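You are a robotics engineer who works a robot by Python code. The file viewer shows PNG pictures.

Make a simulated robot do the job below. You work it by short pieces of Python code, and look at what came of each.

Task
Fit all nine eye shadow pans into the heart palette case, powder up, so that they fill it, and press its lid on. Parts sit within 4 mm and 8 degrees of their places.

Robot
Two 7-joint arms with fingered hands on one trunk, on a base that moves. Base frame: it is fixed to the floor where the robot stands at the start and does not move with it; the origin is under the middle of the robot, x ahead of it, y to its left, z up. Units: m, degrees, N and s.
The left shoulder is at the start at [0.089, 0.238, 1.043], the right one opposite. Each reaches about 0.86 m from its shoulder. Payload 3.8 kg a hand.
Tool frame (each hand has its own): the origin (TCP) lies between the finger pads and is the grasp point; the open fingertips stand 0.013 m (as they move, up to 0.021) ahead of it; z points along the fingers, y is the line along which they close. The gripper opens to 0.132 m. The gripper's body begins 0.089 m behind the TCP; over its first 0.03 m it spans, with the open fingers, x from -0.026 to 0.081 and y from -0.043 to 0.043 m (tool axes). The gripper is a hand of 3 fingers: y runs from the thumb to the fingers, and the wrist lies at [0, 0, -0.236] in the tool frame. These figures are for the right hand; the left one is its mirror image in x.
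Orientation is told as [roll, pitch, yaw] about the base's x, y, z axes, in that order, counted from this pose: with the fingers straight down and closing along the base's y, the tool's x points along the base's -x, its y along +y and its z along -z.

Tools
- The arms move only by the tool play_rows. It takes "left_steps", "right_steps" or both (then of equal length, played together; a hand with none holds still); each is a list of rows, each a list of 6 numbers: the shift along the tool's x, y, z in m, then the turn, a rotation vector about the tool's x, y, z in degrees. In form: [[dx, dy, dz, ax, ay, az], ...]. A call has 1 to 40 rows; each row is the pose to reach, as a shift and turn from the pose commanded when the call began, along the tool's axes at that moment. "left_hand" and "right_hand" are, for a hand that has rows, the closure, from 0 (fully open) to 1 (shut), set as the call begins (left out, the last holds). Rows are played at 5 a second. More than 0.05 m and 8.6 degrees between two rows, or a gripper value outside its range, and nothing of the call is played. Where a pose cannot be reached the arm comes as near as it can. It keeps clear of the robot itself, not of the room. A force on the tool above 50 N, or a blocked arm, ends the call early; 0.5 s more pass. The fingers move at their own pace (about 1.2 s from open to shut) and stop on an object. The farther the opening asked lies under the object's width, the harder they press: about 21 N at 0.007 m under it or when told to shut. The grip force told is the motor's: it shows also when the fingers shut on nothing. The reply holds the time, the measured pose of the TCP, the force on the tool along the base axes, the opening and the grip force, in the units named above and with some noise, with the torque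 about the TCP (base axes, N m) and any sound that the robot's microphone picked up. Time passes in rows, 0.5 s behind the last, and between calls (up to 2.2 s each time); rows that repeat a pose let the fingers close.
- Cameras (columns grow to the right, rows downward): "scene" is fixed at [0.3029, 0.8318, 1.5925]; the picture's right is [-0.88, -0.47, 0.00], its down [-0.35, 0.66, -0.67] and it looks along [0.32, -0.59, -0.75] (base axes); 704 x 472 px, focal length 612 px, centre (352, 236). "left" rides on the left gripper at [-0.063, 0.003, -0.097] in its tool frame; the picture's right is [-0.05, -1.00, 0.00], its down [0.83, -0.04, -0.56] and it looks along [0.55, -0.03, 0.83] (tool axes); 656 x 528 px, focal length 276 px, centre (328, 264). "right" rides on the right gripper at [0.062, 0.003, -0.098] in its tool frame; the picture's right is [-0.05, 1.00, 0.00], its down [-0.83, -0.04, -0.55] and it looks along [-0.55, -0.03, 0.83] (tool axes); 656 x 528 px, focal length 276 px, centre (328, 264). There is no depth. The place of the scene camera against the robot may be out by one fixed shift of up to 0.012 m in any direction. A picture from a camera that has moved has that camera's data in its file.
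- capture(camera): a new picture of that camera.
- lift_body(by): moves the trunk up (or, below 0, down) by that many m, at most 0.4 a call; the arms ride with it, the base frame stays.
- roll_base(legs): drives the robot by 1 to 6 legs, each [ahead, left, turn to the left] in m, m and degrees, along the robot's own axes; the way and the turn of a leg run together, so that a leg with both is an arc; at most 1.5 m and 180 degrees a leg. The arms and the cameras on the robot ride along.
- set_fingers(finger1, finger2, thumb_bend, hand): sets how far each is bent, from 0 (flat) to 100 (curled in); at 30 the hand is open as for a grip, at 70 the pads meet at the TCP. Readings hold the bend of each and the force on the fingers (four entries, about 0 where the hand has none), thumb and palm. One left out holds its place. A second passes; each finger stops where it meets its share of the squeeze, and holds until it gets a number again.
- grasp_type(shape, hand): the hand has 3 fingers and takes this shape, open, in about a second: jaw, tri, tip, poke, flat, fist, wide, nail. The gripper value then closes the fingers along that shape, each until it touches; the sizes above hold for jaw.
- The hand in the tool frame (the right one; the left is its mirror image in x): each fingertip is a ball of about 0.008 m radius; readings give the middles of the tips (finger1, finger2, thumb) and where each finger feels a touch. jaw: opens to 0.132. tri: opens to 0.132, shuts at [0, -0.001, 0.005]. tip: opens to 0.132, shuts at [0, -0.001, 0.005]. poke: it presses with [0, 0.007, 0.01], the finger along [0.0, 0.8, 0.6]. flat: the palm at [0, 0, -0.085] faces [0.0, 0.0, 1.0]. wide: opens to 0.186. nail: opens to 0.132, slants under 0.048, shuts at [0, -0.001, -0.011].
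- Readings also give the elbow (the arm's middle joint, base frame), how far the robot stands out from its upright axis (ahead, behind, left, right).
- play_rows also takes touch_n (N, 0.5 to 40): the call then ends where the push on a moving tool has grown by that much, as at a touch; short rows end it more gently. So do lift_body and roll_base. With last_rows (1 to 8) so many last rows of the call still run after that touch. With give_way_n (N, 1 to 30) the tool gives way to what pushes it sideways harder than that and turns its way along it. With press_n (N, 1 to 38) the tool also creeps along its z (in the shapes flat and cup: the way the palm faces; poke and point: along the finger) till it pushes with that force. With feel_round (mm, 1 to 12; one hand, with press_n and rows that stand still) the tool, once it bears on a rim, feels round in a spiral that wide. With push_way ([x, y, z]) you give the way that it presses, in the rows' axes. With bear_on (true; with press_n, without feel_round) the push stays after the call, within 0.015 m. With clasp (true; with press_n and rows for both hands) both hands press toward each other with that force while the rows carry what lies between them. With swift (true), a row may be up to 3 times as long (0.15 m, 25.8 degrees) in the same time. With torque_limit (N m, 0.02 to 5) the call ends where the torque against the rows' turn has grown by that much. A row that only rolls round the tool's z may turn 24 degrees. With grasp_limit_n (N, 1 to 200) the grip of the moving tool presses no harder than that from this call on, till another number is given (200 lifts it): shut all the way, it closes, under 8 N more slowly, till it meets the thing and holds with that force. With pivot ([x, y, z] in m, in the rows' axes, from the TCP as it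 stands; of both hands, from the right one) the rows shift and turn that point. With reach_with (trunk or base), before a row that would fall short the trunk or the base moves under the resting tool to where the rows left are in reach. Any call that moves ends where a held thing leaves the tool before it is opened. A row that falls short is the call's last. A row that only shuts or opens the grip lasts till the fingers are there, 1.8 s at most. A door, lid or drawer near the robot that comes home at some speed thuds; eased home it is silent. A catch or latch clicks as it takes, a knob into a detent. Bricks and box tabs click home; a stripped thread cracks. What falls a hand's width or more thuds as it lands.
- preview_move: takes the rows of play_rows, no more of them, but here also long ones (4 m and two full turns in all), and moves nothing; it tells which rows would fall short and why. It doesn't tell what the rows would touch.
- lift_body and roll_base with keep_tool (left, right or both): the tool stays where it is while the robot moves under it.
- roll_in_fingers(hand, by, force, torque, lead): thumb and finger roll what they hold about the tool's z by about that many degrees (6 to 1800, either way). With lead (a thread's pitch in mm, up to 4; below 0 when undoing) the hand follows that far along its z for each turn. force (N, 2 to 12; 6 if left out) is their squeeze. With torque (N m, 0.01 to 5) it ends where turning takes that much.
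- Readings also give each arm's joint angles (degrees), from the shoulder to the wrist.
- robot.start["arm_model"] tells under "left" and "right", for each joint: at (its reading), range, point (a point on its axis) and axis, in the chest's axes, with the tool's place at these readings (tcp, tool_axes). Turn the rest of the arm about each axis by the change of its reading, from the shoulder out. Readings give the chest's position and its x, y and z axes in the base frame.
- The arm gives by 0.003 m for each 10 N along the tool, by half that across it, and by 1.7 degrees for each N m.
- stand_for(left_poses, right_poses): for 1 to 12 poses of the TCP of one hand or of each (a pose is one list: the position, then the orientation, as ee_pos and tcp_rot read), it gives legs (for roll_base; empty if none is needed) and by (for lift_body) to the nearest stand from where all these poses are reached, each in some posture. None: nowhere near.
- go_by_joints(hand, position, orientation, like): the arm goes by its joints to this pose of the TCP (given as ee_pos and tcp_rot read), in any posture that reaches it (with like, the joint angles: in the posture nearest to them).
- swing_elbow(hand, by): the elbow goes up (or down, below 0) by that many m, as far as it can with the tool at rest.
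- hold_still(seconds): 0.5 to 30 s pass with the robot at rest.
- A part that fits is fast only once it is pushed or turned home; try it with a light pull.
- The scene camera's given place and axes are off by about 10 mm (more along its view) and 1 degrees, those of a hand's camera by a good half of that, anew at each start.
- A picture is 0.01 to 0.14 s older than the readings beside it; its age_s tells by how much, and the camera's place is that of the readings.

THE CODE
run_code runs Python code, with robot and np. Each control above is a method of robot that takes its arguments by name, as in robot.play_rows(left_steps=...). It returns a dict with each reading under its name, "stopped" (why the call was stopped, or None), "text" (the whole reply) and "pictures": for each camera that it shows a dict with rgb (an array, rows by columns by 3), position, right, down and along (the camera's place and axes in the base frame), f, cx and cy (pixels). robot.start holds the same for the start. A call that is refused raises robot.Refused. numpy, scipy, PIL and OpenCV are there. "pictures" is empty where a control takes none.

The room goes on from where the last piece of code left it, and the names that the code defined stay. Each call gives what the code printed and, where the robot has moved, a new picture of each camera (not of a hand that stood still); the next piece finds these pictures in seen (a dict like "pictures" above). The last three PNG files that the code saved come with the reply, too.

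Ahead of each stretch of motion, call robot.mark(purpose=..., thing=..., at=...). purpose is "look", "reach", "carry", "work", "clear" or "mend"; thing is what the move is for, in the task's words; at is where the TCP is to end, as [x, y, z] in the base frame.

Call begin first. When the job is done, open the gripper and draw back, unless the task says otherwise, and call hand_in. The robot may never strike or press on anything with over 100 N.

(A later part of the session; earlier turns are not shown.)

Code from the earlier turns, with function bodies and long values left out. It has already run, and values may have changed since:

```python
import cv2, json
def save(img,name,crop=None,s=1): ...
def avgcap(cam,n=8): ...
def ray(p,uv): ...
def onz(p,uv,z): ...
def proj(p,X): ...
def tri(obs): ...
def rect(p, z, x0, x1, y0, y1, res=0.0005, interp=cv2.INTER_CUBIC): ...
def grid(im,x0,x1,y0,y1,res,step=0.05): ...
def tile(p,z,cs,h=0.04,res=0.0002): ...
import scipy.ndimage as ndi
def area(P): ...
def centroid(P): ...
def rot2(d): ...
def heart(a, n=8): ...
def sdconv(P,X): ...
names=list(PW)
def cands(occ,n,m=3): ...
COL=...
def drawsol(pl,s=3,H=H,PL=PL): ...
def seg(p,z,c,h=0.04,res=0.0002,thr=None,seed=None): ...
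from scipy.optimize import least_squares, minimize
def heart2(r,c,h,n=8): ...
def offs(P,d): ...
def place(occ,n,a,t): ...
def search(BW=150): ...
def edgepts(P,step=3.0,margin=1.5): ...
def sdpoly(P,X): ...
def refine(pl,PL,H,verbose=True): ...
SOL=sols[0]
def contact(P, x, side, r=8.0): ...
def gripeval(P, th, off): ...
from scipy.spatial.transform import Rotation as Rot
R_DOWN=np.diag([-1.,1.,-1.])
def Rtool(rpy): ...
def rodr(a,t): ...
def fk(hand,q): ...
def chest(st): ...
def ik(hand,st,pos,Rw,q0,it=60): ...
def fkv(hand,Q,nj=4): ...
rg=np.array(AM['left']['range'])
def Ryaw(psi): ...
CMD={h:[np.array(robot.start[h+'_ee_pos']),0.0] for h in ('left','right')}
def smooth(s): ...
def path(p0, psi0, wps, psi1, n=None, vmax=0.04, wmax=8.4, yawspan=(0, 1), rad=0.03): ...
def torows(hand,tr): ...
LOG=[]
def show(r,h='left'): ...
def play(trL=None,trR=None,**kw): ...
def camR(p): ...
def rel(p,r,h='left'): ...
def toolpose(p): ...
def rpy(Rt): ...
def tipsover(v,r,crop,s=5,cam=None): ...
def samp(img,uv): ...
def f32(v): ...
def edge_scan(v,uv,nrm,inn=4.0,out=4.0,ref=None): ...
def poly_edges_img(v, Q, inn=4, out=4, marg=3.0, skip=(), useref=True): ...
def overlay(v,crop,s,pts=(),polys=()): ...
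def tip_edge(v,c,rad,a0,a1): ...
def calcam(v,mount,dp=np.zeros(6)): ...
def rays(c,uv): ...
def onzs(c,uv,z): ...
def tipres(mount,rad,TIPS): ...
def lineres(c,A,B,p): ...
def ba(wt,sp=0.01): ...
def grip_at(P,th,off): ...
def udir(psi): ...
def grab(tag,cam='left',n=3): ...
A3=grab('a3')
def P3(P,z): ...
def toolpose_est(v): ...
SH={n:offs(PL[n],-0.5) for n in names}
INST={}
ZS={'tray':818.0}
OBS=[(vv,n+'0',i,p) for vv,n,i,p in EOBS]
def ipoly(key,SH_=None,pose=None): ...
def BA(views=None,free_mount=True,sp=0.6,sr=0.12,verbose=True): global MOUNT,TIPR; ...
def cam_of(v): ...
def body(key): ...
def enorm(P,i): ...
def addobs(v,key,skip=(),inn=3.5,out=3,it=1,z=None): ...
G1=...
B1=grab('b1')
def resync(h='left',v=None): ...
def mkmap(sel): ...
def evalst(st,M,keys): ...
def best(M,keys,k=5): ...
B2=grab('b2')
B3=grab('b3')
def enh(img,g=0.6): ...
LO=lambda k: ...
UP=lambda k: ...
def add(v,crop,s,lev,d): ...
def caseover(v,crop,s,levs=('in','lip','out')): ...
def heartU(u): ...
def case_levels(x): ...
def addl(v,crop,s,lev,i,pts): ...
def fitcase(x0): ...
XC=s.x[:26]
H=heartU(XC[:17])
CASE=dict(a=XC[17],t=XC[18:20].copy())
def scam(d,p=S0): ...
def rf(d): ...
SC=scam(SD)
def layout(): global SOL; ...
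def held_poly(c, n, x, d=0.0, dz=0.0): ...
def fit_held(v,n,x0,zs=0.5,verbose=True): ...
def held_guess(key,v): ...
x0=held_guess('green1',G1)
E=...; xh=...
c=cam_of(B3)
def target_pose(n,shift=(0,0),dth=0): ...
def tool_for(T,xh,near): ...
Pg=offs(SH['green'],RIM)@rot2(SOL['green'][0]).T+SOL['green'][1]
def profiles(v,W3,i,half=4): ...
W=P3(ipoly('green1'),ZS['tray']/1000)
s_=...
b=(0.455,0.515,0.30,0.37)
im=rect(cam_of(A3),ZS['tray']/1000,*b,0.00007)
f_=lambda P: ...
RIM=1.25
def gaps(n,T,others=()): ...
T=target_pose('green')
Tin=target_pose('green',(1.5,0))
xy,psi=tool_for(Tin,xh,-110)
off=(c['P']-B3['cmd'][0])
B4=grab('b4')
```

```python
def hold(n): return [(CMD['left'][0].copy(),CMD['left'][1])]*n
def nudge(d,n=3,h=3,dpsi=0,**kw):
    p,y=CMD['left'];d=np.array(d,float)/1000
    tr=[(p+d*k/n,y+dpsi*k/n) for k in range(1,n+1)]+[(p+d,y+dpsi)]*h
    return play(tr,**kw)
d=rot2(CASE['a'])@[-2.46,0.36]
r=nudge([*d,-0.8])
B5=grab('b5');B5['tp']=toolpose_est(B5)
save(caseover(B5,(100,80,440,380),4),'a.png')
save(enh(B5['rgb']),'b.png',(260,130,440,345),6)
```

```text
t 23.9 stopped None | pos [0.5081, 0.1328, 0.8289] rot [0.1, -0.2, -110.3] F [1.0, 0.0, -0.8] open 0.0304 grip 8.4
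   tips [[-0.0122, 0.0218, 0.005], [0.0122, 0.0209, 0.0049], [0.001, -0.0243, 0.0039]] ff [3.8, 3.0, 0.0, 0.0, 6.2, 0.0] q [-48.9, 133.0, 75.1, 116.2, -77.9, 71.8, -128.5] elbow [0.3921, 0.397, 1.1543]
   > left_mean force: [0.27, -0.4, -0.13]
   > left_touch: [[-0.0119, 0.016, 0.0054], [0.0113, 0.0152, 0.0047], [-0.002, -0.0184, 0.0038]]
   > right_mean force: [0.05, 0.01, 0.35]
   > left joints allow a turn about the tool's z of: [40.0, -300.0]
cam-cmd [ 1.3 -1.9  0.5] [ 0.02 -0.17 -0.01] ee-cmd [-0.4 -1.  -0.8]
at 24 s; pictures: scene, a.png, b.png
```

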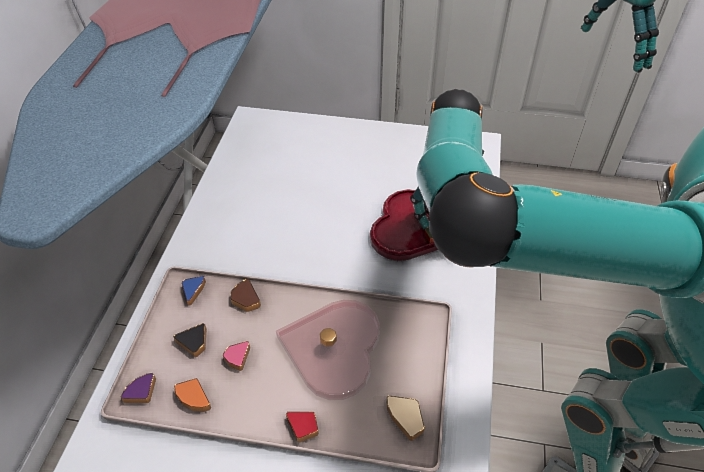

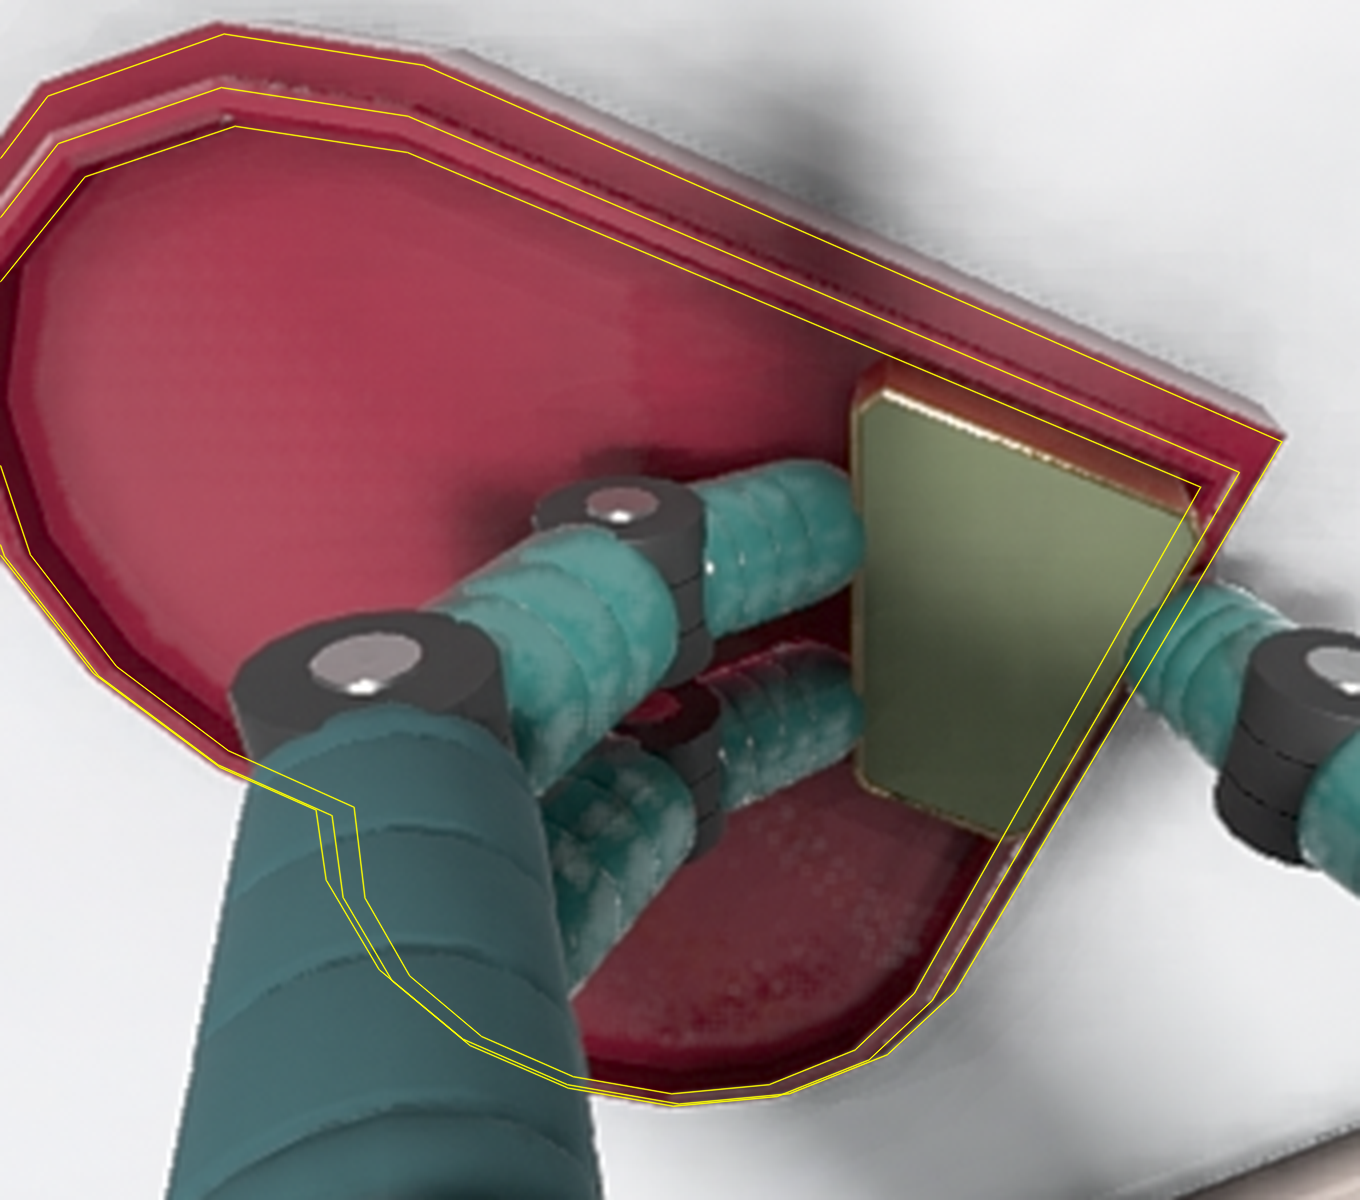

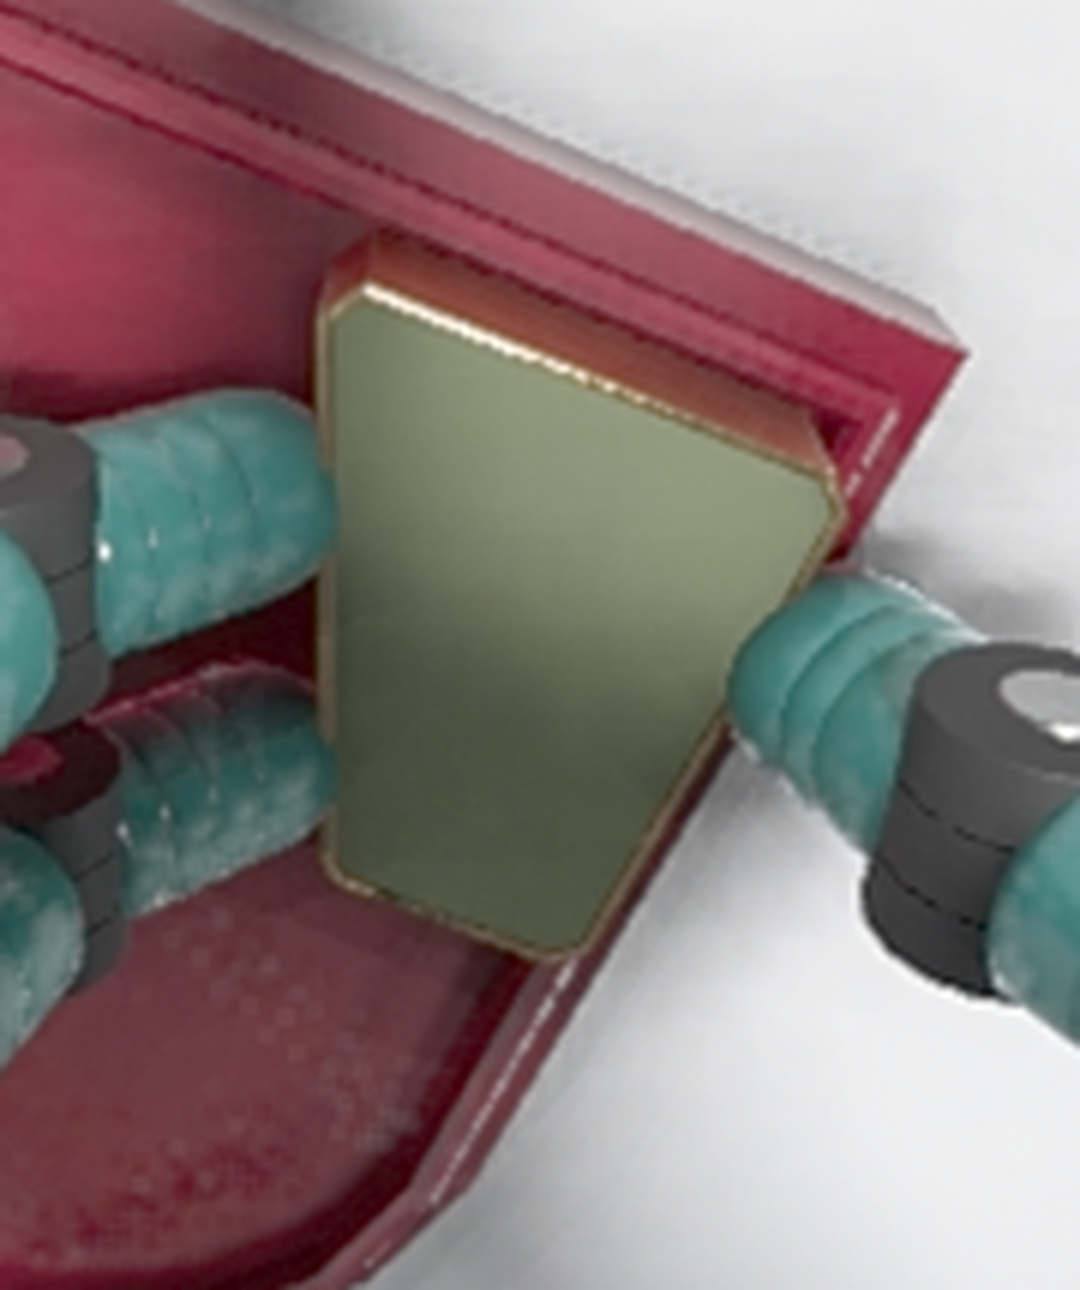

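```python
robot.mark(purpose='clear',thing='green eye shadow pan',at=[0.508,0.15,0.89])
r=play(hold(1),left_hand=0.69)
B6=grab('b6');B6['tp']=toolpose_est(B6)
save(enh(B6['rgb']),'b.png',(260,130,440,345),6)
```

```text
t 25.0 stopped None | pos [0.508, 0.1328, 0.8289] rot [0.1, -0.2, -110.3] F [0.0, -0.5, 0.7] open 0.0394 grip 0.1
   tips [[-0.0124, 0.0283, 0.0056], [0.0121, 0.0283, 0.0059], [0.0004, -0.0295, 0.0036]] ff [0.0, 0.0, 0.0, 0.1, 0.0, 0.0] q [-48.9, 133.0, 75.1, 116.2, -77.9, 71.8, -128.5] elbow [0.3921, 0.397, 1.1543]
   > left_mean force: [-0.1, -0.15, -0.36]
   > right_mean force: [-0.06, -0.03, 0.1]
   > left joints allow a turn about the tool's z of: [40.0, -300.0]
cam-cmd [ 1.1 -1.8  0.6] [ 0.   -0.16  0.  ] ee-cmd [-0.5 -1.  -0.8]
at 25 s; pictures: scene, left, b.png
```

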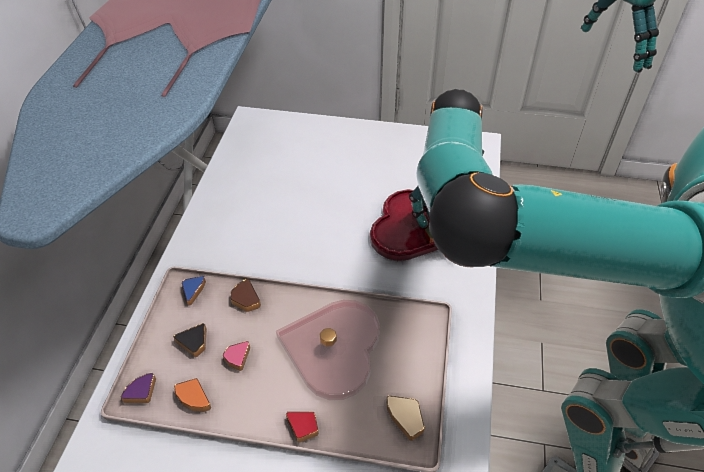

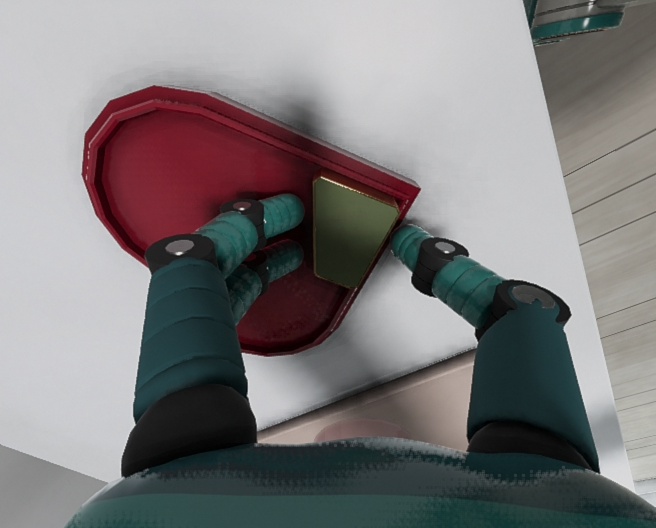

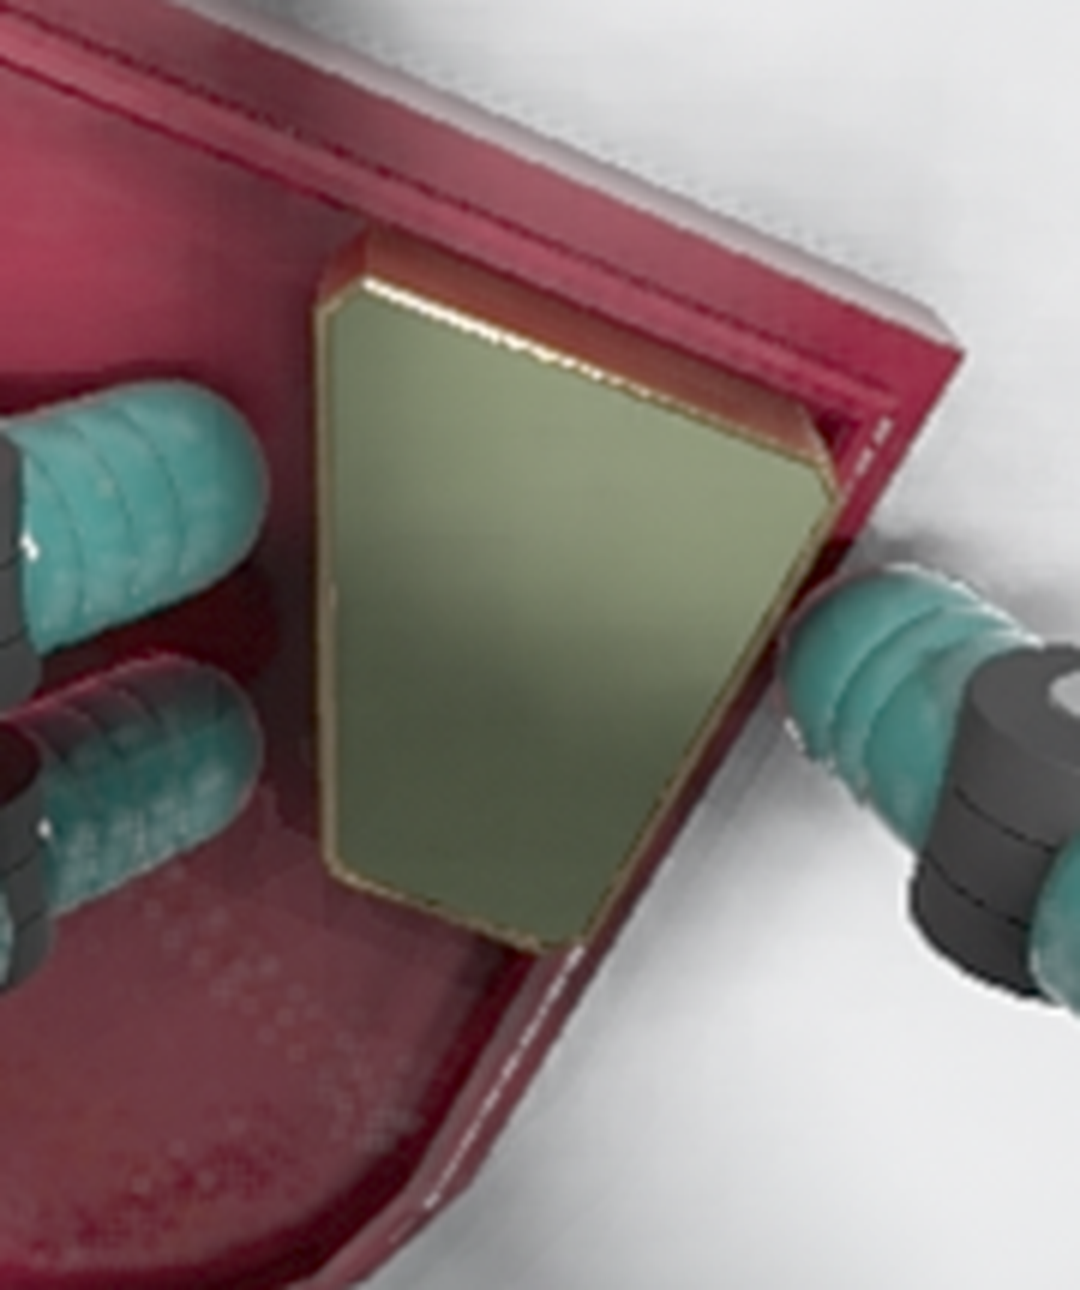

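```python
def case_pts(x,pose):
    y=x.copy();y[17]=pose[2];y[18:20]=pose[:2];return case_levels(y)
def redness(v):
    if 'red' not in v:
        I=f32(v);v['red']=np.dstack([I[...,1],(I[...,0]-I[...,1])/(I[...,0]+I[...,1]+10)]).astype(np.float32)
    return v['red']
def case_edges(v,c,pose,rng=4.0):
    L=case_pts(XC,pose);out=[];s=np.arange(-rng-2,rng+2.01,0.1);Hh,Ww=v['rgb'].shape[:2]
    for i in range(18):
        a,b=L['out'][i],L['out'][(i+1)%18];e=(b-a)/np.linalg.norm(b-a);n=np.array([e[1],-e[0],0])
        m=(a+b)/2-c['position']; tanv=(m@n)/(-m[2])   # >0: camera inside
        lev='out'
        if tanv>1.25: lev='lip'
        elif tanv>0.9: continue
        a,b=L[lev][i],L[lev][(i+1)%18]
        if min((a-c['position'])@c['along'],(b-c['position'])@c['along'])<0.02: continue
        ua,ub=proj(c,a),proj(c,b);Lp=np.linalg.norm(ub-ua)
        if Lp<7 or Lp>900: continue
        d=(ub-ua)/Lp;nn=np.array([d[1],-d[0]])
        if nn@(proj(c,(a+b)/2+0.002*n)-proj(c,(a+b)/2))<0: nn=-nn
        uv=ua+np.arange(2.5,Lp-2.5,1.5)[:,None]*d
        uv=uv[(uv[:,0]>6)&(uv[:,0]<Ww-6)&(uv[:,1]>6)&(uv[:,1]<Hh-6)]
        if len(uv)<2: continue
        pr=samp(redness(v),uv[:,None,:]+s[None,:,None]*nn)
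        g=ndi.gaussian_filter1d(np.log(pr[...,0]+25),5,axis=1,order=1)
        k=g[:,20:-20].argmax(1)+20;ix=np.arange(len(uv))
        rin=pr[ix,k-14,1];rout=pr[ix,k+18,1];gout=pr[ix,k+18,0]
        ok=(rin>0.15)&(rout<rin*0.55)&(rout>-0.03)&(gout>70)&(k>21)&(k<len(s)-22)
        if ok.sum()>=2: out.append((lev,i,(uv+s[k][:,None]*nn)[ok]))
    return out
def fit_case(v,c=None,pose=None,verbose=True,rngs=(6,2.5)):
    c=c or cam_of(v);p0=np.array([*CASE['t'],CASE['a']]) if pose is None else np.array(pose,float);p=p0.copy()
    for rg_ in rngs:
        E=case_edges(v,c,p,rg_)
        def rf(y):
            L=case_pts(XC,y);return np.concatenate([lineres(c,L[l][i],L[l][(i+1)%18],q)*np.sqrt(min(1,(10 if i in(0,17) else 4)/len(q)))/0.4 for l,i,q in E]+[(y-p0)/10])
        s=least_squares(rf,p,loss='soft_l1');p=s.x
    if verbose: print(v['tag'],'case',p.round(2),'cost',round(s.cost,1),'n',len(E))
    return p,E
for w in (B1,B2,B3,B4,B5,B6):
    p,E=fit_case(w)
    L=case_pts(XC,p);c=cam_of(w);print('    ',[(l[0],i,round(float(np.median(lineres(c,L[l][i],L[l][(i+1)%18],q))),1)) for l,i,q in E])
save(overlay(B6,(70,70,440,370),3,[e[2] for e in E],[proj(c,L['out'])]),'a.png')
def fit_pan(v,n,x0,c=None,zs=0.3,ts=0.3,verbose=True,rngs=((6,5),(3.5,3)),skip=()):
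    # world pose: x,y,theta,ztop,tiltx,tilty
    c=c or cam_of(v);x=np.array(x0,float);cw=dict(c);cw['P']=np.zeros(3);cw['R']=R_DOWN
    for inn,out in rngs:
        E=poly_edges_img(v,proj(c,held_poly(cw,n,x)),inn,out,5,skip,useref=None)
        if 'P' in c:
            T=[c['P']+c['R']@np.array(t)-c['position'] for t in v['r']['left_fingertips']]
            E=[(i,p[np.min([np.linalg.norm(np.cross(rays(c,p),t),axis=1) for t in T],0)>0.0095]) for i,p in E]
        E=[(i,p[ispow(v,n,p,proj(c,held_poly(cw,n,x)).mean(0))]) for i,p in E if len(p)]
        E=[e for e in E if len(e[1])>2]
        if not E: return None,[]
        def rf(y):
            W=held_poly(cw,n,y)
            return np.concatenate([lineres(c,W[i],W[(i+1)%len(W)],p)*np.sqrt(min(1,8/len(p)))/0.3 for i,p in E]+[[(y[3]-x0[3])/zs],y[4:6]/ts,(y[:3]-x0[:3])/10])
        s=least_squares(rf,x,loss='soft_l1');x=s.x
    if verbose: print('pan',n,x.round(2),'cost',round(s.cost,1),[(i,len(p)) for i,p in E])
    return x,E
def ispow(v,n,p,cen):
    d=cen-p;d/=np.linalg.norm(d,axis=1)[:,None]
    col=samp(f32(v),p+2.5*d)+4; ref=np.array(COL[n],float)+4
    ang=np.arccos(np.clip(col@ref/np.linalg.norm(col,axis=1)/np.linalg.norm(ref),-1,1))
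    return ang<(0.13 if n not in('black',) else 0.12)
xg,E=fit_pan(B6,'green',[*T,825.3,0,0],zs=2)
def to_heart(x,cp_): return np.array([*(rot2(-cp_[2])@(x[:2]-cp_[:2])),x[2]-cp_[2]])
def hpoly(n,q,d=None): return offs(SH[n],RIM if d is None else d)@rot2(q[2]).T+q[:2]
PLACED={}
def hgaps(n,q,others=None):
    others=PLACED if others is None else others
    Pw=hpoly(n,q);out=[]
    for i in range(len(Pw)):
        a,b=Pw[i],Pw[(i+1)%len(Pw)];L=np.linalg.norm(b-a);X=np.array([a+(b-a)*min(4/L,0.4),(a+b)/2,b+(a-b)*min(4/L,0.4)])
        ds={'wall':-sdpoly(H,X)};ds.update({k:sdpoly(hpoly(k,others[k]),X) for k in others if k!=n})
        k=min(ds,key=lambda k:ds[k].mean())
        if ds[k][1]<5: out.append((i,k,ds[k].round(1).tolist()))
    return out
q=to_heart(xg,p);print(q,SOL['green'],hgaps('green',q))
```

```text
b1 case [480.25 125.78   5.69] cost 12.9 n 6
     [('o', 0, -0.4), ('o', 12, -0.6), ('o', 13, -0.3), ('o', 14, -0.1), ('o', 15, -0.2), ('o', 17, 0.1)]
b2 case [481.14 126.4    5.56] cost 21.2 n 7
     [('o', 0, -0.6), ('o', 11, -0.5), ('o', 12, -0.4), ('o', 13, -0.2), ('o', 14, -0.2), ('o', 15, -0.3), ('o', 17, -0.0)]
b3 case [480.8  125.8    5.66] cost 9.3 n 10
     [('o', 0, -0.1), ('o', 1, 0.1), ('o', 2, -0.1), ('o', 3, 0.2), ('o', 4, 0.3), ('o', 5, 0.2), ('o', 6, 0.1), ('o', 15, -0.1), ('o', 16, 0.4), ('o', 17, 0.3)]
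b4 case [481.66 125.24   5.78] cost 66.0 n 9
     [('o', 0, -0.1), ('o', 1, 0.3), ('o', 2, -0.3), ('o', 3, -0.4), ('o', 4, -0.6), ('o', 5, -0.9), ('l', 13, -1.1), ('o', 16, -1.0), ('o', 17, -0.9)]
b5 case [480.56 124.67   5.72] cost 23.1 n 9
     [('o', 0, -0.1), ('o', 1, 0.2), ('o', 2, -0.3), ('o', 3, -0.2), ('o', 4, -0.3), ('o', 5, -0.5), ('l', 13, -0.7), ('o', 16, -0.5), ('o', 17, -0.5)]
b6 case [480.59 124.65   5.73] cost 22.4 n 9
     [('o', 0, -0.1), ('o', 1, 0.2), ('o', 2, -0.2), ('o', 3, -0.2), ('o', 4, -0.3), ('o', 5, -0.5), ('l', 13, -0.8), ('o', 16, -0.4), ('o', 17, -0.4)]
pan green [507.54 131.88 201.46 826.88  -0.44   0.14] cost 12.0 [(0, 88), (1, 32), (2, 80), (3, 81)]
[ 27.53758209   4.50526434 195.73616621] (np.float64(195.16156437900915), array([28.41295845,  3.48853223])) [(2, 'wall', [-0.6, -0.4, -0.2]), (3, 'wall', [0.4, 0.6, 0.8])]
at 25 s; pictures: a.png
```

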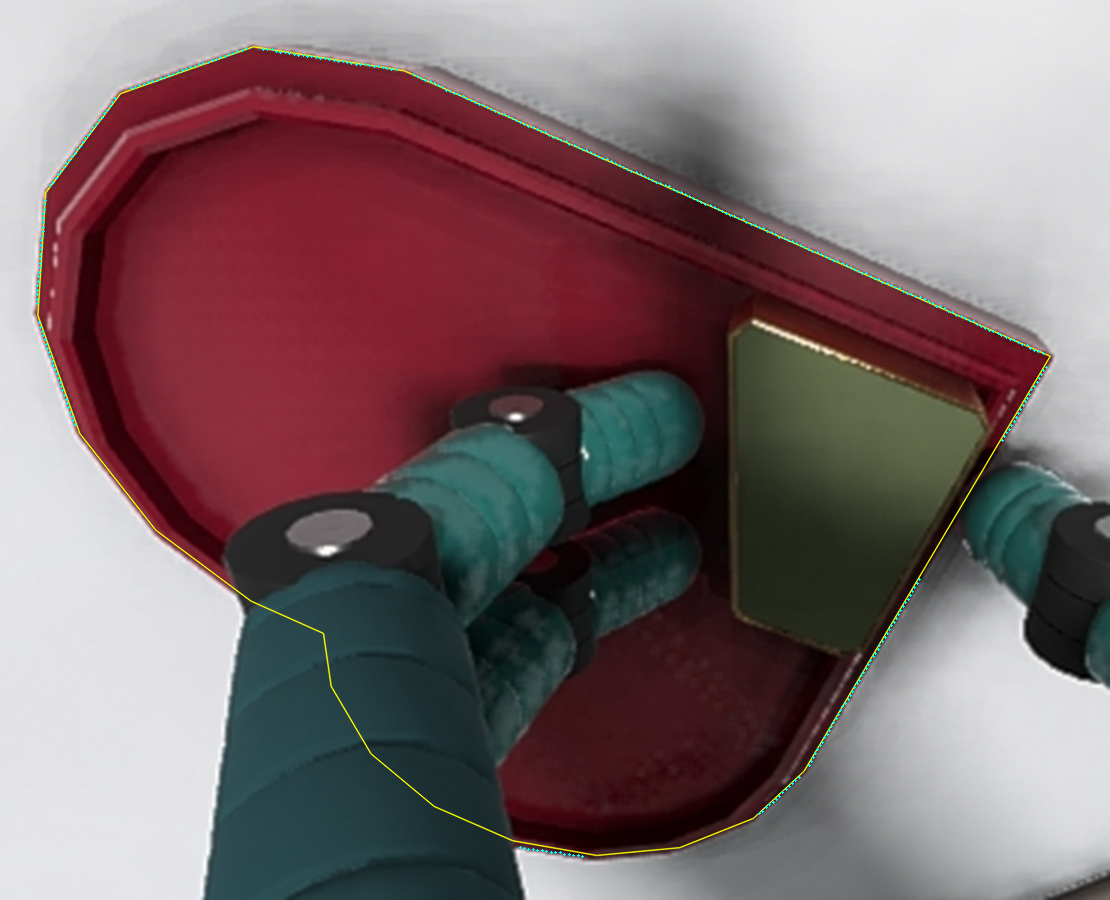

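```python
PLACED['green']=q.copy()
b=(0.33,0.89,0.25,0.69)
im=rect(SC,0.811,*b,0.0004)
save(grid(im,*b,0.0004),'a.png')
def gripsearch(n,placed=(),dfmax=1.2,wmax=30,top=6):
    P=hpoly(n,np.array([*SOL[n][1],SOL[n][0]]));out=[]
    for th in range(0,360,1):
        for off in np.arange(-9,9.1,1):
            c_=centroid(P);Q=(P-c_)@rot2(th-90)
            f1=contact(Q,off+12,1);f2=contact(Q,off-12,1)
            if f1 is None or f2 is None or abs(f1[0]-f2[0])>dfmax: continue
            g=grip_at(P,th,off)
            if g is None or g['worst']>wmax: continue
            g['clr']={m:round(float(sdpoly(hpoly(m,np.array([*SOL[m][1],SOL[m][0]])),g['balls']).min())-8,1) for m in names if m!=n}
            g['clr']={m:x for m,x in g['clr'].items() if x<4}
            g['cost']=g['worst']+0.6*abs(off)+2*abs(g['df'])+sum(30 for m in placed if g['clr'].get(m,9)<1)
            out.append(g)
    out.sort(key=lambda g:g['cost']);sel=[]
    for g in out:
        if all(abs((g['th']-h['th']+180)%360-180)>6 or abs(g['off']-h['off'])>4 for h in sel): sel.append(g)
        if len(sel)>=top: break
    for g in sel: print('  ',n,g['th'],g['off'],'worst %.0f w %.1f df %.1f'%(g['worst'],g['w'],g['df']),np.round(g['ang']),g['clr'],'psi_place %.0f'%((g['th']+5.7-90+180)%360-180))
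    return sel
gs=gripsearch('cream',['green'])
```

```text
cream 289 0.0 worst 13 w 40.3 df -1.0 [ 2.  2. 13.] {'red': -15.4, 'pink': -4.1, 'black': 3.7} psi_place -155
   cream 289 -5.0 worst 13 w 41.7 df -1.0 [ 2.  2. 13.] {'red': -15.4, 'pink': -9.0} psi_place -155
   cream 129 9.0 worst 15 w 43.0 df -0.7 [ 7. -6.  0.] {'red': -3.0, 'purple': 2.7, 'pink': -12.1} psi_place 45
   cream 127 4.0 worst 20 w 41.2 df 1.1 [  5.  -8. -20.] {'red': -9.3, 'pink': -5.7} psi_place 43
   cream 131 -1.0 worst 24 w 40.1 df 1.0 [  9.  -4. -24.] {'red': -12.3, 'pink': -2.7} psi_place 47
   cream 322 -3.0 worst 26 w 37.8 df 0.3 [ 35. -37.  -7.] {'red': -14.9, 'purple': -12.5, 'pink': -2.6} psi_place -122
at 25 s; pictures: a.png
```

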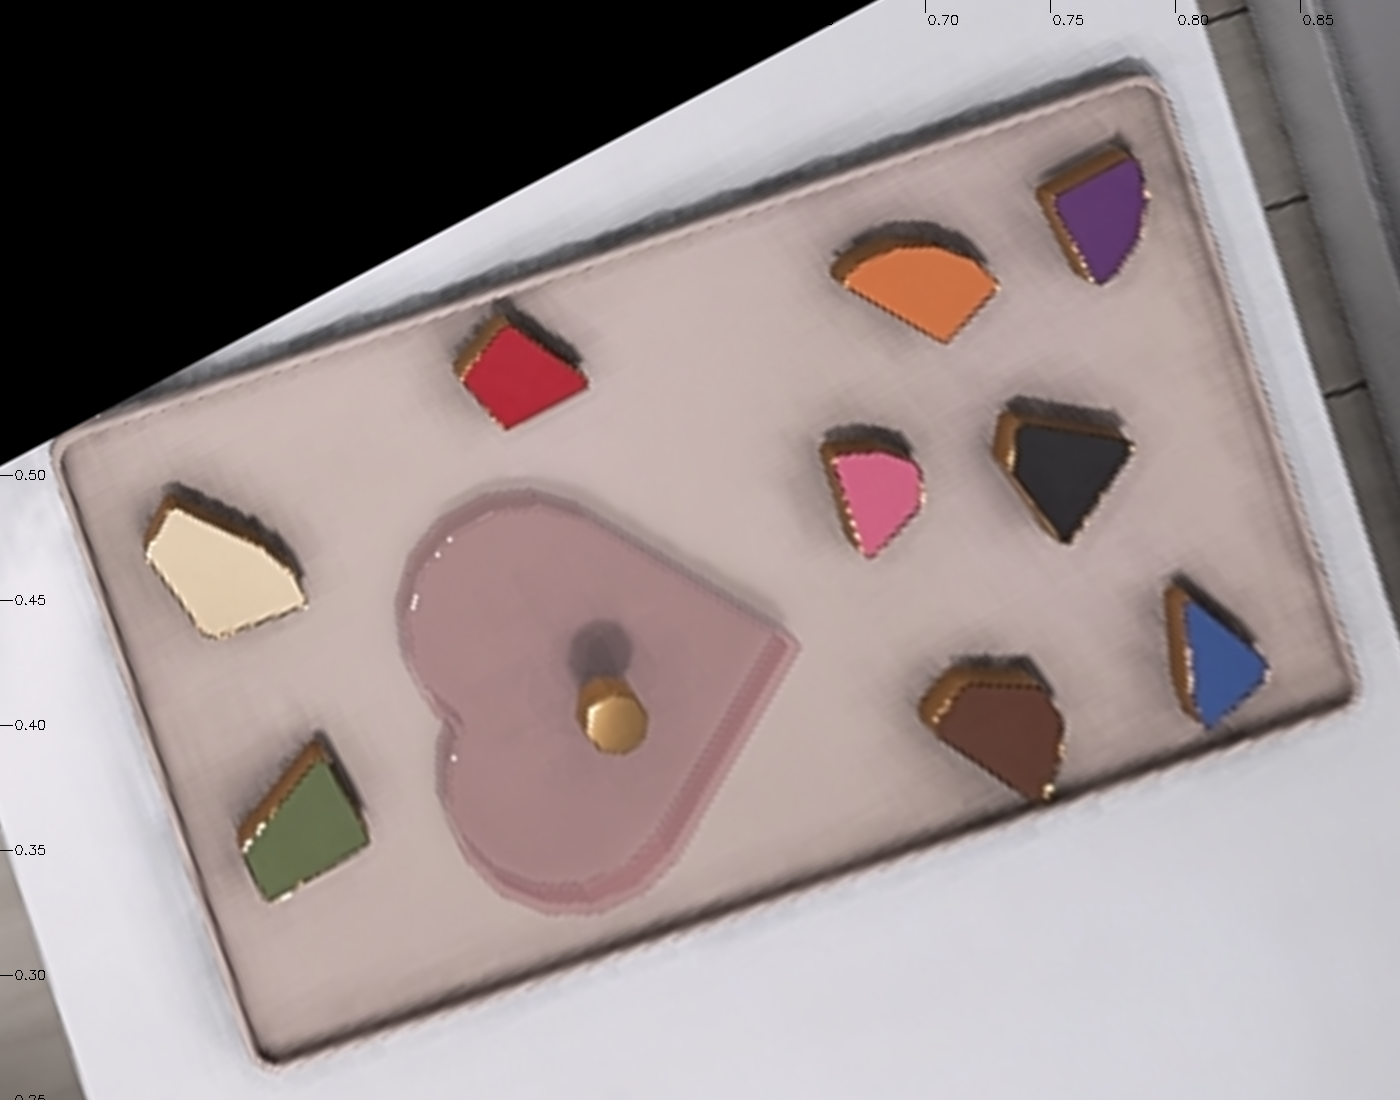

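```python
TRAY=np.array([(355,512),(436,267),(869,412),(790,656)],float)
def chest_now():
    r=LOG[-1];return np.array(r['chest position']),np.array(r['chest axes']).T
def fkw(q,ch=None):
    cp_,cR=ch or chest_now();x,R,pts,_=fk('left',q);return cR@x+cp_,cR@R,pts@cR.T+cp_
def ik2(pos,psi,q0,elz=1.14,ch=None):
    Rw=Ryaw(psi)
    def rf(q):
        x,R,pts=fkw(q,ch);return np.concatenate([(x-pos)*1000,np.degrees(Rot.from_matrix(R@Rw.T).as_rotvec())*3,[(pts[3,2]-elz)*100]])
    s=least_squares(rf,np.clip(q0,rg[:,0]+1,rg[:,1]-1),bounds=(rg[:,0],rg[:,1]));return s.x,np.abs(s.fun[:6]).max(),fkw(s.x,ch)[2][3]
def plan_pick(n,th,off):
    key=n+'0';thw=th-SOL[n][0]+INST[key]['pose'][2]
    g=grip_at(body(key),thw,off);psi=(thw-90+180)%360-180
    opn=g['balls']+np.array([1,1,-1])[:,None]*7*udir(psi)
    clr={'tray':round(float((-sdpoly(TRAY,opn)).min())-8,1)}
    for m in names:
        if m!=n and m not in PLACED:
            d=sdpoly(body(m+'0'),opn).min()-8
            if d<15: clr[m]=round(float(d),1)
    print(n,'psi %.1f'%psi,'mid',g['mid'].round(1),'w %.1f df %.1f'%(g['w'],g['df']),np.round(g['ang']),'clear when open',clr)
    return (g['mid']+0.7*udir(psi))/1000,psi,g
xy,psi,g=plan_pick('cream',128,2)
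qnow=np.array(LOG[-1]['left_joint angles'])
qa,e,el=ik2(np.array([0.508,0.15,0.89]),-105,qnow,1.16);print(qa.round(),e,el)
for elz in (1.14,1.10,1.07):
  for seed in ([120,85,-95,115,-75,80,-100],[40,90,-10,115,-75,80,-100],[-20,90,60,115,-75,80,-100]):
    qb,e,el=ik2(np.array([*xy,0.90]),psi,np.array(seed,float),elz)
    X=np.array([fkw(qa+(qb-qa)*t)[0] for t in np.linspace(0,1,21)])
    d=(X[-1]-X[0]);d/=np.linalg.norm(d);dev=np.linalg.norm(np.cross(X-X[0],d),axis=1).max()
    print(elz,qb.round(),round(e,2),el.round(3),'dev %.3f zmin %.3f'%(dev,X[:,2].min()))
```

```text
cream psi -32.2 mid [417.4 459.8] w 40.6 df 1.2 [  6.  -7. -21.] clear when open {'tray': 7.7}
[ -45.  128.   82.  116.  -73.   82. -127.] 2.220446049250313e-13 [0.37292087 0.4147799  1.16      ]
1.14 [ 116.  144.  -90.  120.  -75.   88. -108.] 0.0 [0.123 0.508 1.14 ] dev 0.126 zmin 0.890
1.14 [ 116.  144.  -90.  120.  -75.   88. -108.] 0.0 [0.123 0.508 1.14 ] dev 0.126 zmin 0.890
1.14 [ -62.   78.   89.  116.  -75.   88. -104.] 0.0 [0.127 0.528 1.14 ] dev 0.035 zmin 0.889
1.1 [ 130.  144.  -97.  120.  -80.   96. -106.] 0.0 [0.126 0.517 1.1  ] dev 0.150 zmin 0.890
1.1 [ 130.  144.  -97.  120.  -80.   96. -106.] 0.0 [0.126 0.517 1.1  ] dev 0.150 zmin 0.890
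1.1 [ -48.   77.   82.  116.  -79.   96. -102.] 0.0 [0.131 0.537 1.1  ] dev 0.042 zmin 0.890
1.07 [ 141.  145. -102.  119.  -84.  102. -105.] 0.0 [0.132 0.519 1.07 ] dev 0.169 zmin 0.890
1.07 [ 141.  145. -102.  119.  -84.  102. -105.] 0.0 [0.132 0.519 1.07 ] dev 0.169 zmin 0.890
1.07 [ -38.   76.   78.  116.  -82.  102. -101.] 0.0 [0.137 0.54  1.07 ] dev 0.050 zmin 0.890
at 25 s; pictures: none, as the robot has not moved
```

```python
def clos(w): return float(np.clip(1-w/132.0,0,1))
def preview(tr):
    rows=torows('left',tr)
    t=robot.preview_move(left_steps=rows)['text'].split('\n')[0];print(len(rows),'rows:',t);return t.startswith('every')
p=CMD['left'][0]
tr=path(*CMD['left'],[p+[0,0,0.06],[xy[0],xy[1],0.90],[xy[0],xy[1],0.848]],psi,yawspan=(0.15,0.95),vmax=0.035)
ok=preview(tr)
if ok:
    # first rows straight up with the grip unchanged, the rest with the wider opening
    robot.mark(purpose='clear',thing='green eye shadow pan',at=[*map(float,tr[4][0])])
    print([t[0].round(3).tolist() for t in tr[:6]])
```

```text
18 rows: every row is in reach
[[0.508, 0.134, 0.833], [0.508, 0.134, 0.842], [0.508, 0.134, 0.858], [0.507, 0.139, 0.879], [0.501, 0.163, 0.891], [0.492, 0.195, 0.892]]
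at 25 s; pictures: scene
```

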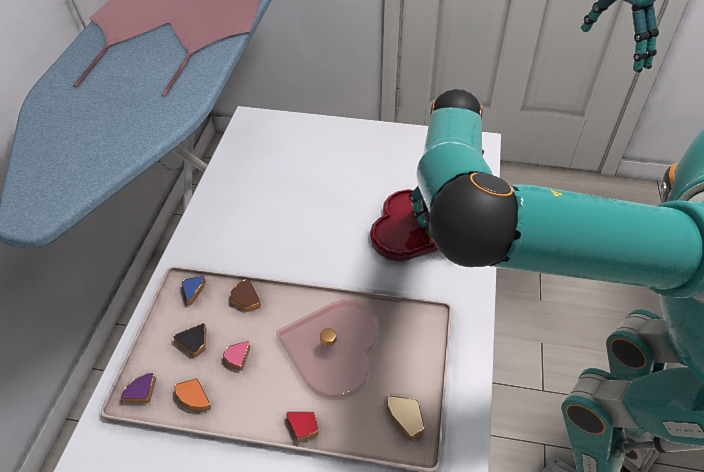

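```python
robot.mark(purpose='reach',thing='cream eye shadow pan',at=[*map(float,xy),0.821])
def synced(r,tol=0.003):
    e=np.linalg.norm(np.array(r['left_ee_pos'])-CMD['left'][0]);ey=(r['left_tcp_rot'][2]-CMD['left'][1]+180)%360-180
    if e>tol+0.001 or abs(ey)>1.5: print('!! off the commanded pose',e,ey);resync();return False
    return True
def look(tag):
    v=grab(tag);v['tp']=toolpose_est(v);return v
r=play(tr,left_hand=clos(g['w']+14));synced(r)
v=look('c_hover');c=cam_of(v)
x,E=fit_pan(v,'cream',[*INST['cream0']['pose'],ZS['tray'],0,0]);print(INST['cream0']['pose'])
save(overlay(v,(200,120,500,340),4,[e[1] for e in E],[proj(c,P3(ipoly('cream0'),ZS['tray']/1000))]),'a.png')
```

```text
t 28.9 stopped None | pos [0.419, 0.459, 0.8473] rot [-0.1, 0.0, -32.4] F [-0.3, -0.1, 0.0] open 0.0541 grip 0.1
   tips [[-0.012, 0.035, 0.0063], [0.0111, 0.0347, 0.0067], [0.0002, -0.0361, 0.0035]] ff [0.1, 0.1, 0.0, 0.0, 0.0, 0.0] q [-42.0, 75.6, 70.7, 118.3, -84.9, 91.2, -101.3] elbow [0.1305, 0.5404, 1.0755]
   > left joints allow a turn about the tool's z of: [70.0, -270.0]
cam-cmd [ 0.3 -1.3 -1.2] [-0.16 -0.06 -0.26] ee-cmd [ 1.2 -1.4 -0.7]
pan cream [417.6  462.91  -1.25 818.52   0.15   0.67] cost 20.7 [(0, 26), (1, 59), (2, 71), (3, 20), (4, 23), (5, 49)]
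[417.90066374 463.34432425  -1.17392938]
at 29 s; pictures: scene, left, a.png
```

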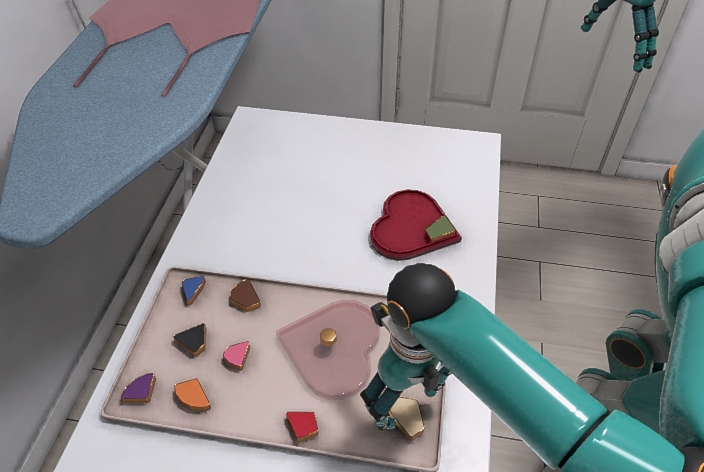

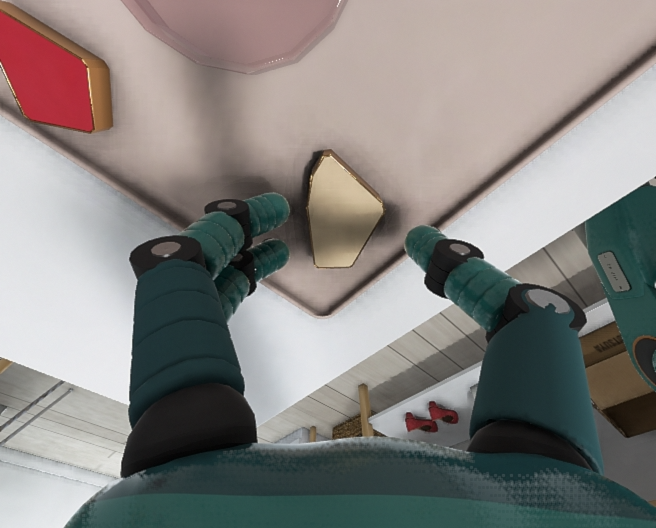

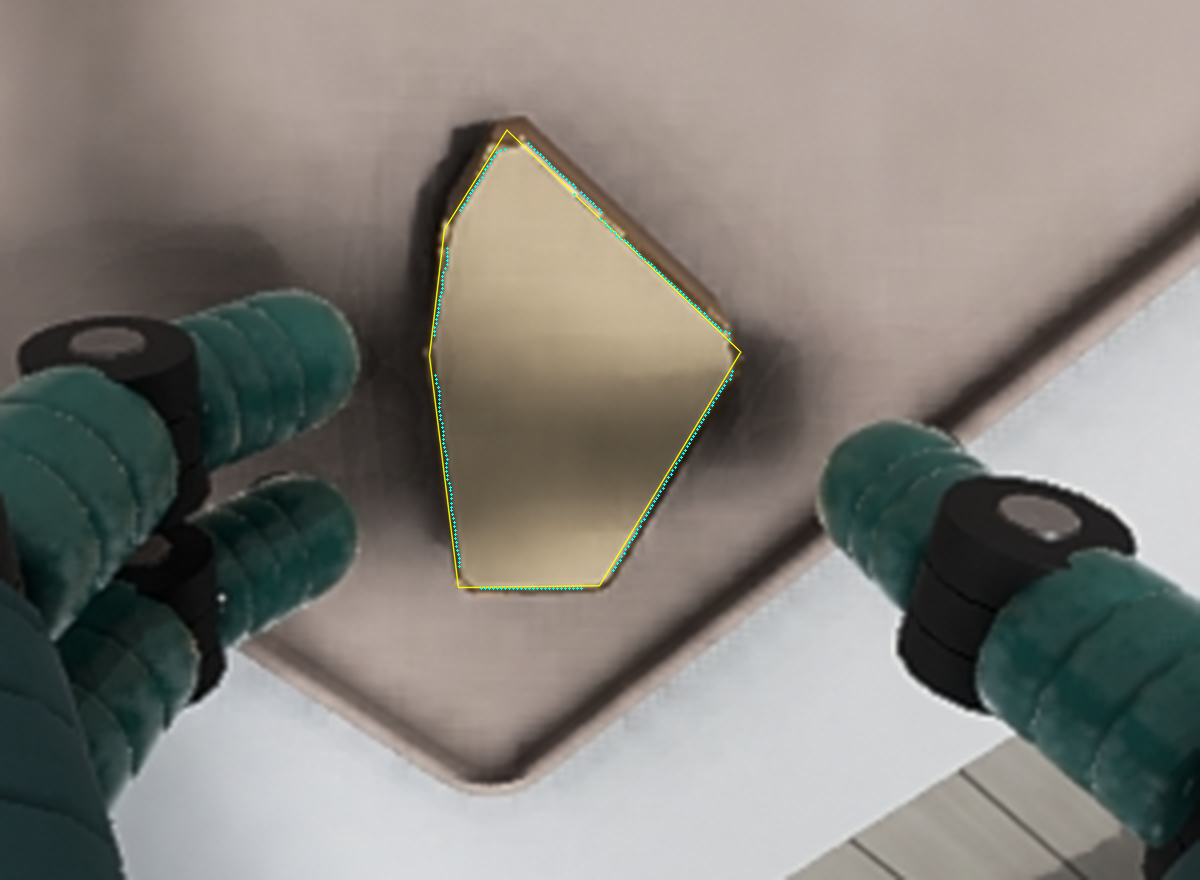

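```python
CMD['left'][0]=CMD['left'][0]+np.array([0.3,-1.1,-0.6])/1000
v['cmd'][0]=CMD['left'][0].copy();v.pop('tpe');v['tp']=toolpose_est(v)
def add_view_obs(v,key,x,E):
    for i,p in E: OBS.append((v,key,i,p))
x,E=fit_pan(v,'cream',[*INST['cream0']['pose'],ZS['tray'],0,0]);add_view_obs(v,'cream0',x,E)
x,E=fit_pan(v,'red',[*INST['red0']['pose'],ZS['tray'],0,0]);add_view_obs(v,'red0',x,E)
s=BA()
def descend_grip(n,th,off,vh,dz=2.5,force=8):
    xy,psi,g=plan_pick(n,th,off);psi+=360*np.round((CMD['left'][1]-psi)/360)
    c=cam_of(vh);o=c['P']-vh['cmd'][0]
    tgt=np.array([*xy,(ZS['tray']+dz)/1000])-o
    p=CMD['left'][0]
    r=play(path(*CMD['left'],[[tgt[0],tgt[1],p[2]-0.008],tgt],psi,n=4,yawspan=(0,0.6),rad=0.004),touch_n=4)
    if r['stopped'] is not None: resync();return None
    r=play(hold(1),left_hand=1.0,grasp_limit_n=force)
    w=look('g_'+n);w['dp']=np.zeros(6);w['tp']=(CMD['left'][0]+o,w['tp'][1])
    x0=held_guess(n+'0',w);xh,E=fit_held(w,n,x0);c=cam_of(w)
    print('expected',x0.round(2))
    save(overlay(w,(250,130,450,330),5,[e[1] for e in E],[proj(c,held_poly(c,n,xh))]),'a.png')
    return xh
xh=descend_grip('cream',128,2,v)
```

```text
pan cream [417.79 462.34  -1.24 818.38   0.15   0.45] cost 21.3 [(0, 26), (1, 59), (2, 71), (3, 20), (4, 23), (5, 49)]
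pan red [535.22 539.63  -0.14 819.9    0.02   0.41] cost 11.1 [(0, 59), (1, 60), (2, 94), (3, 59)]
mount [  0.59   7.71 -13.26  -0.29  -0.47  -0.47   8.03] {'tray': np.float64(819.01)} cost 176.5
  a1 [-0.12 -0.61  0.09 -0.09  0.05  0.01] fit-cmd [-0.2 -0.2 -0.4] fit-cam [ 0.7 -2.   0.3]
  a2 [-0.23 -0.45 -0.33 -0.   -0.04 -0.03] fit-cmd [-0.2 -0.8 -0.8] fit-cam [0.8 0.6 0.4]
  start [ 0.59  0.4  -0.03  0.04 -0.09  0.09] fit-cmd [0.4 0.7 0.3] fit-cam [0.4 0.7 0.3]
  a3 [ 0.41  0.15 -0.12  0.03  0.01 -0.05] fit-cmd [ 0.5  0.3 -0.4] fit-cam [ 0.1 -0.4 -0.6]
  a4 [-0.44 -0.12  0.71  0.    0.05  0.01] fit-cmd [0.  0.4 0.5] fit-cam [-0.9 -0.9  0.7]
  c_hover [-0.07  0.6  -0.11 -0.05  0.01  0.05] fit-cmd [ 0.1  0.5 -0.3] fit-cam [0.2 0.7 0.3]
cream psi -32.5 mid [417.5 459.3] w 40.3 df 1.4 [  7.  -7. -21.] clear when open {'tray': 7.6}
t 30.4 stopped None | pos [0.4175, 0.4596, 0.8217] rot [-0.1, -0.2, -32.5] F [-0.1, -0.9, -0.1] open 0.0541 grip 0.1
   tips [[-0.012, 0.035, 0.0063], [0.0111, 0.0347, 0.0067], [0.0002, -0.0361, 0.0035]] ff [0.0, 0.0, 0.0, 0.0, 0.1, 0.1] q [-43.2, 75.8, 66.8, 118.7, -86.7, 86.4, -101.3] elbow [0.1305, 0.5404, 1.0755]
   > left joints allow a turn about the tool's z of: [70.0, -270.0]
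t 31.9 stopped None | pos [0.4172, 0.4597, 0.8217] rot [-0.1, -0.2, -32.5] F [0.6, 0.7, -0.9] open 0.036 grip 7.7
   tips [[-0.0123, 0.0244, 0.0049], [0.012, 0.0248, 0.0049], [-0.0004, -0.028, 0.0034]] ff [4.4, 3.0, 0.1, 0.1, 6.8, 0.0] q [-43.2, 75.8, 66.8, 118.7, -86.7, 86.4, -101.3] elbow [0.1279, 0.5396, 1.078]
   > left_mean force: [0.03, 0.24, 0.18]
   > left_touch: [[-0.0107, 0.0189, 0.0051], [0.0111, 0.0181, 0.0043], [-0.002, -0.0214, 0.0041]]
   > right_mean force: [-0.21, 0.22, 0.18]
   > left joints allow a turn about the tool's z of: [70.0, -270.0]
cam-cmd [0.3 1.1 0.7] [-0.02 -0.14 -0.03] ee-cmd [-0.5  0.3 -0.1]
held cream [-1.78  1.49 31.42 -3.24 -1.22  1.09] cost 27.9 [(0, 27), (1, 49), (2, 80), (3, 19), (5, 33)]
expected [-1.32  2.49 31.06 -2.5   0.    0.  ]
at 32 s; pictures: scene, left, a.png
```

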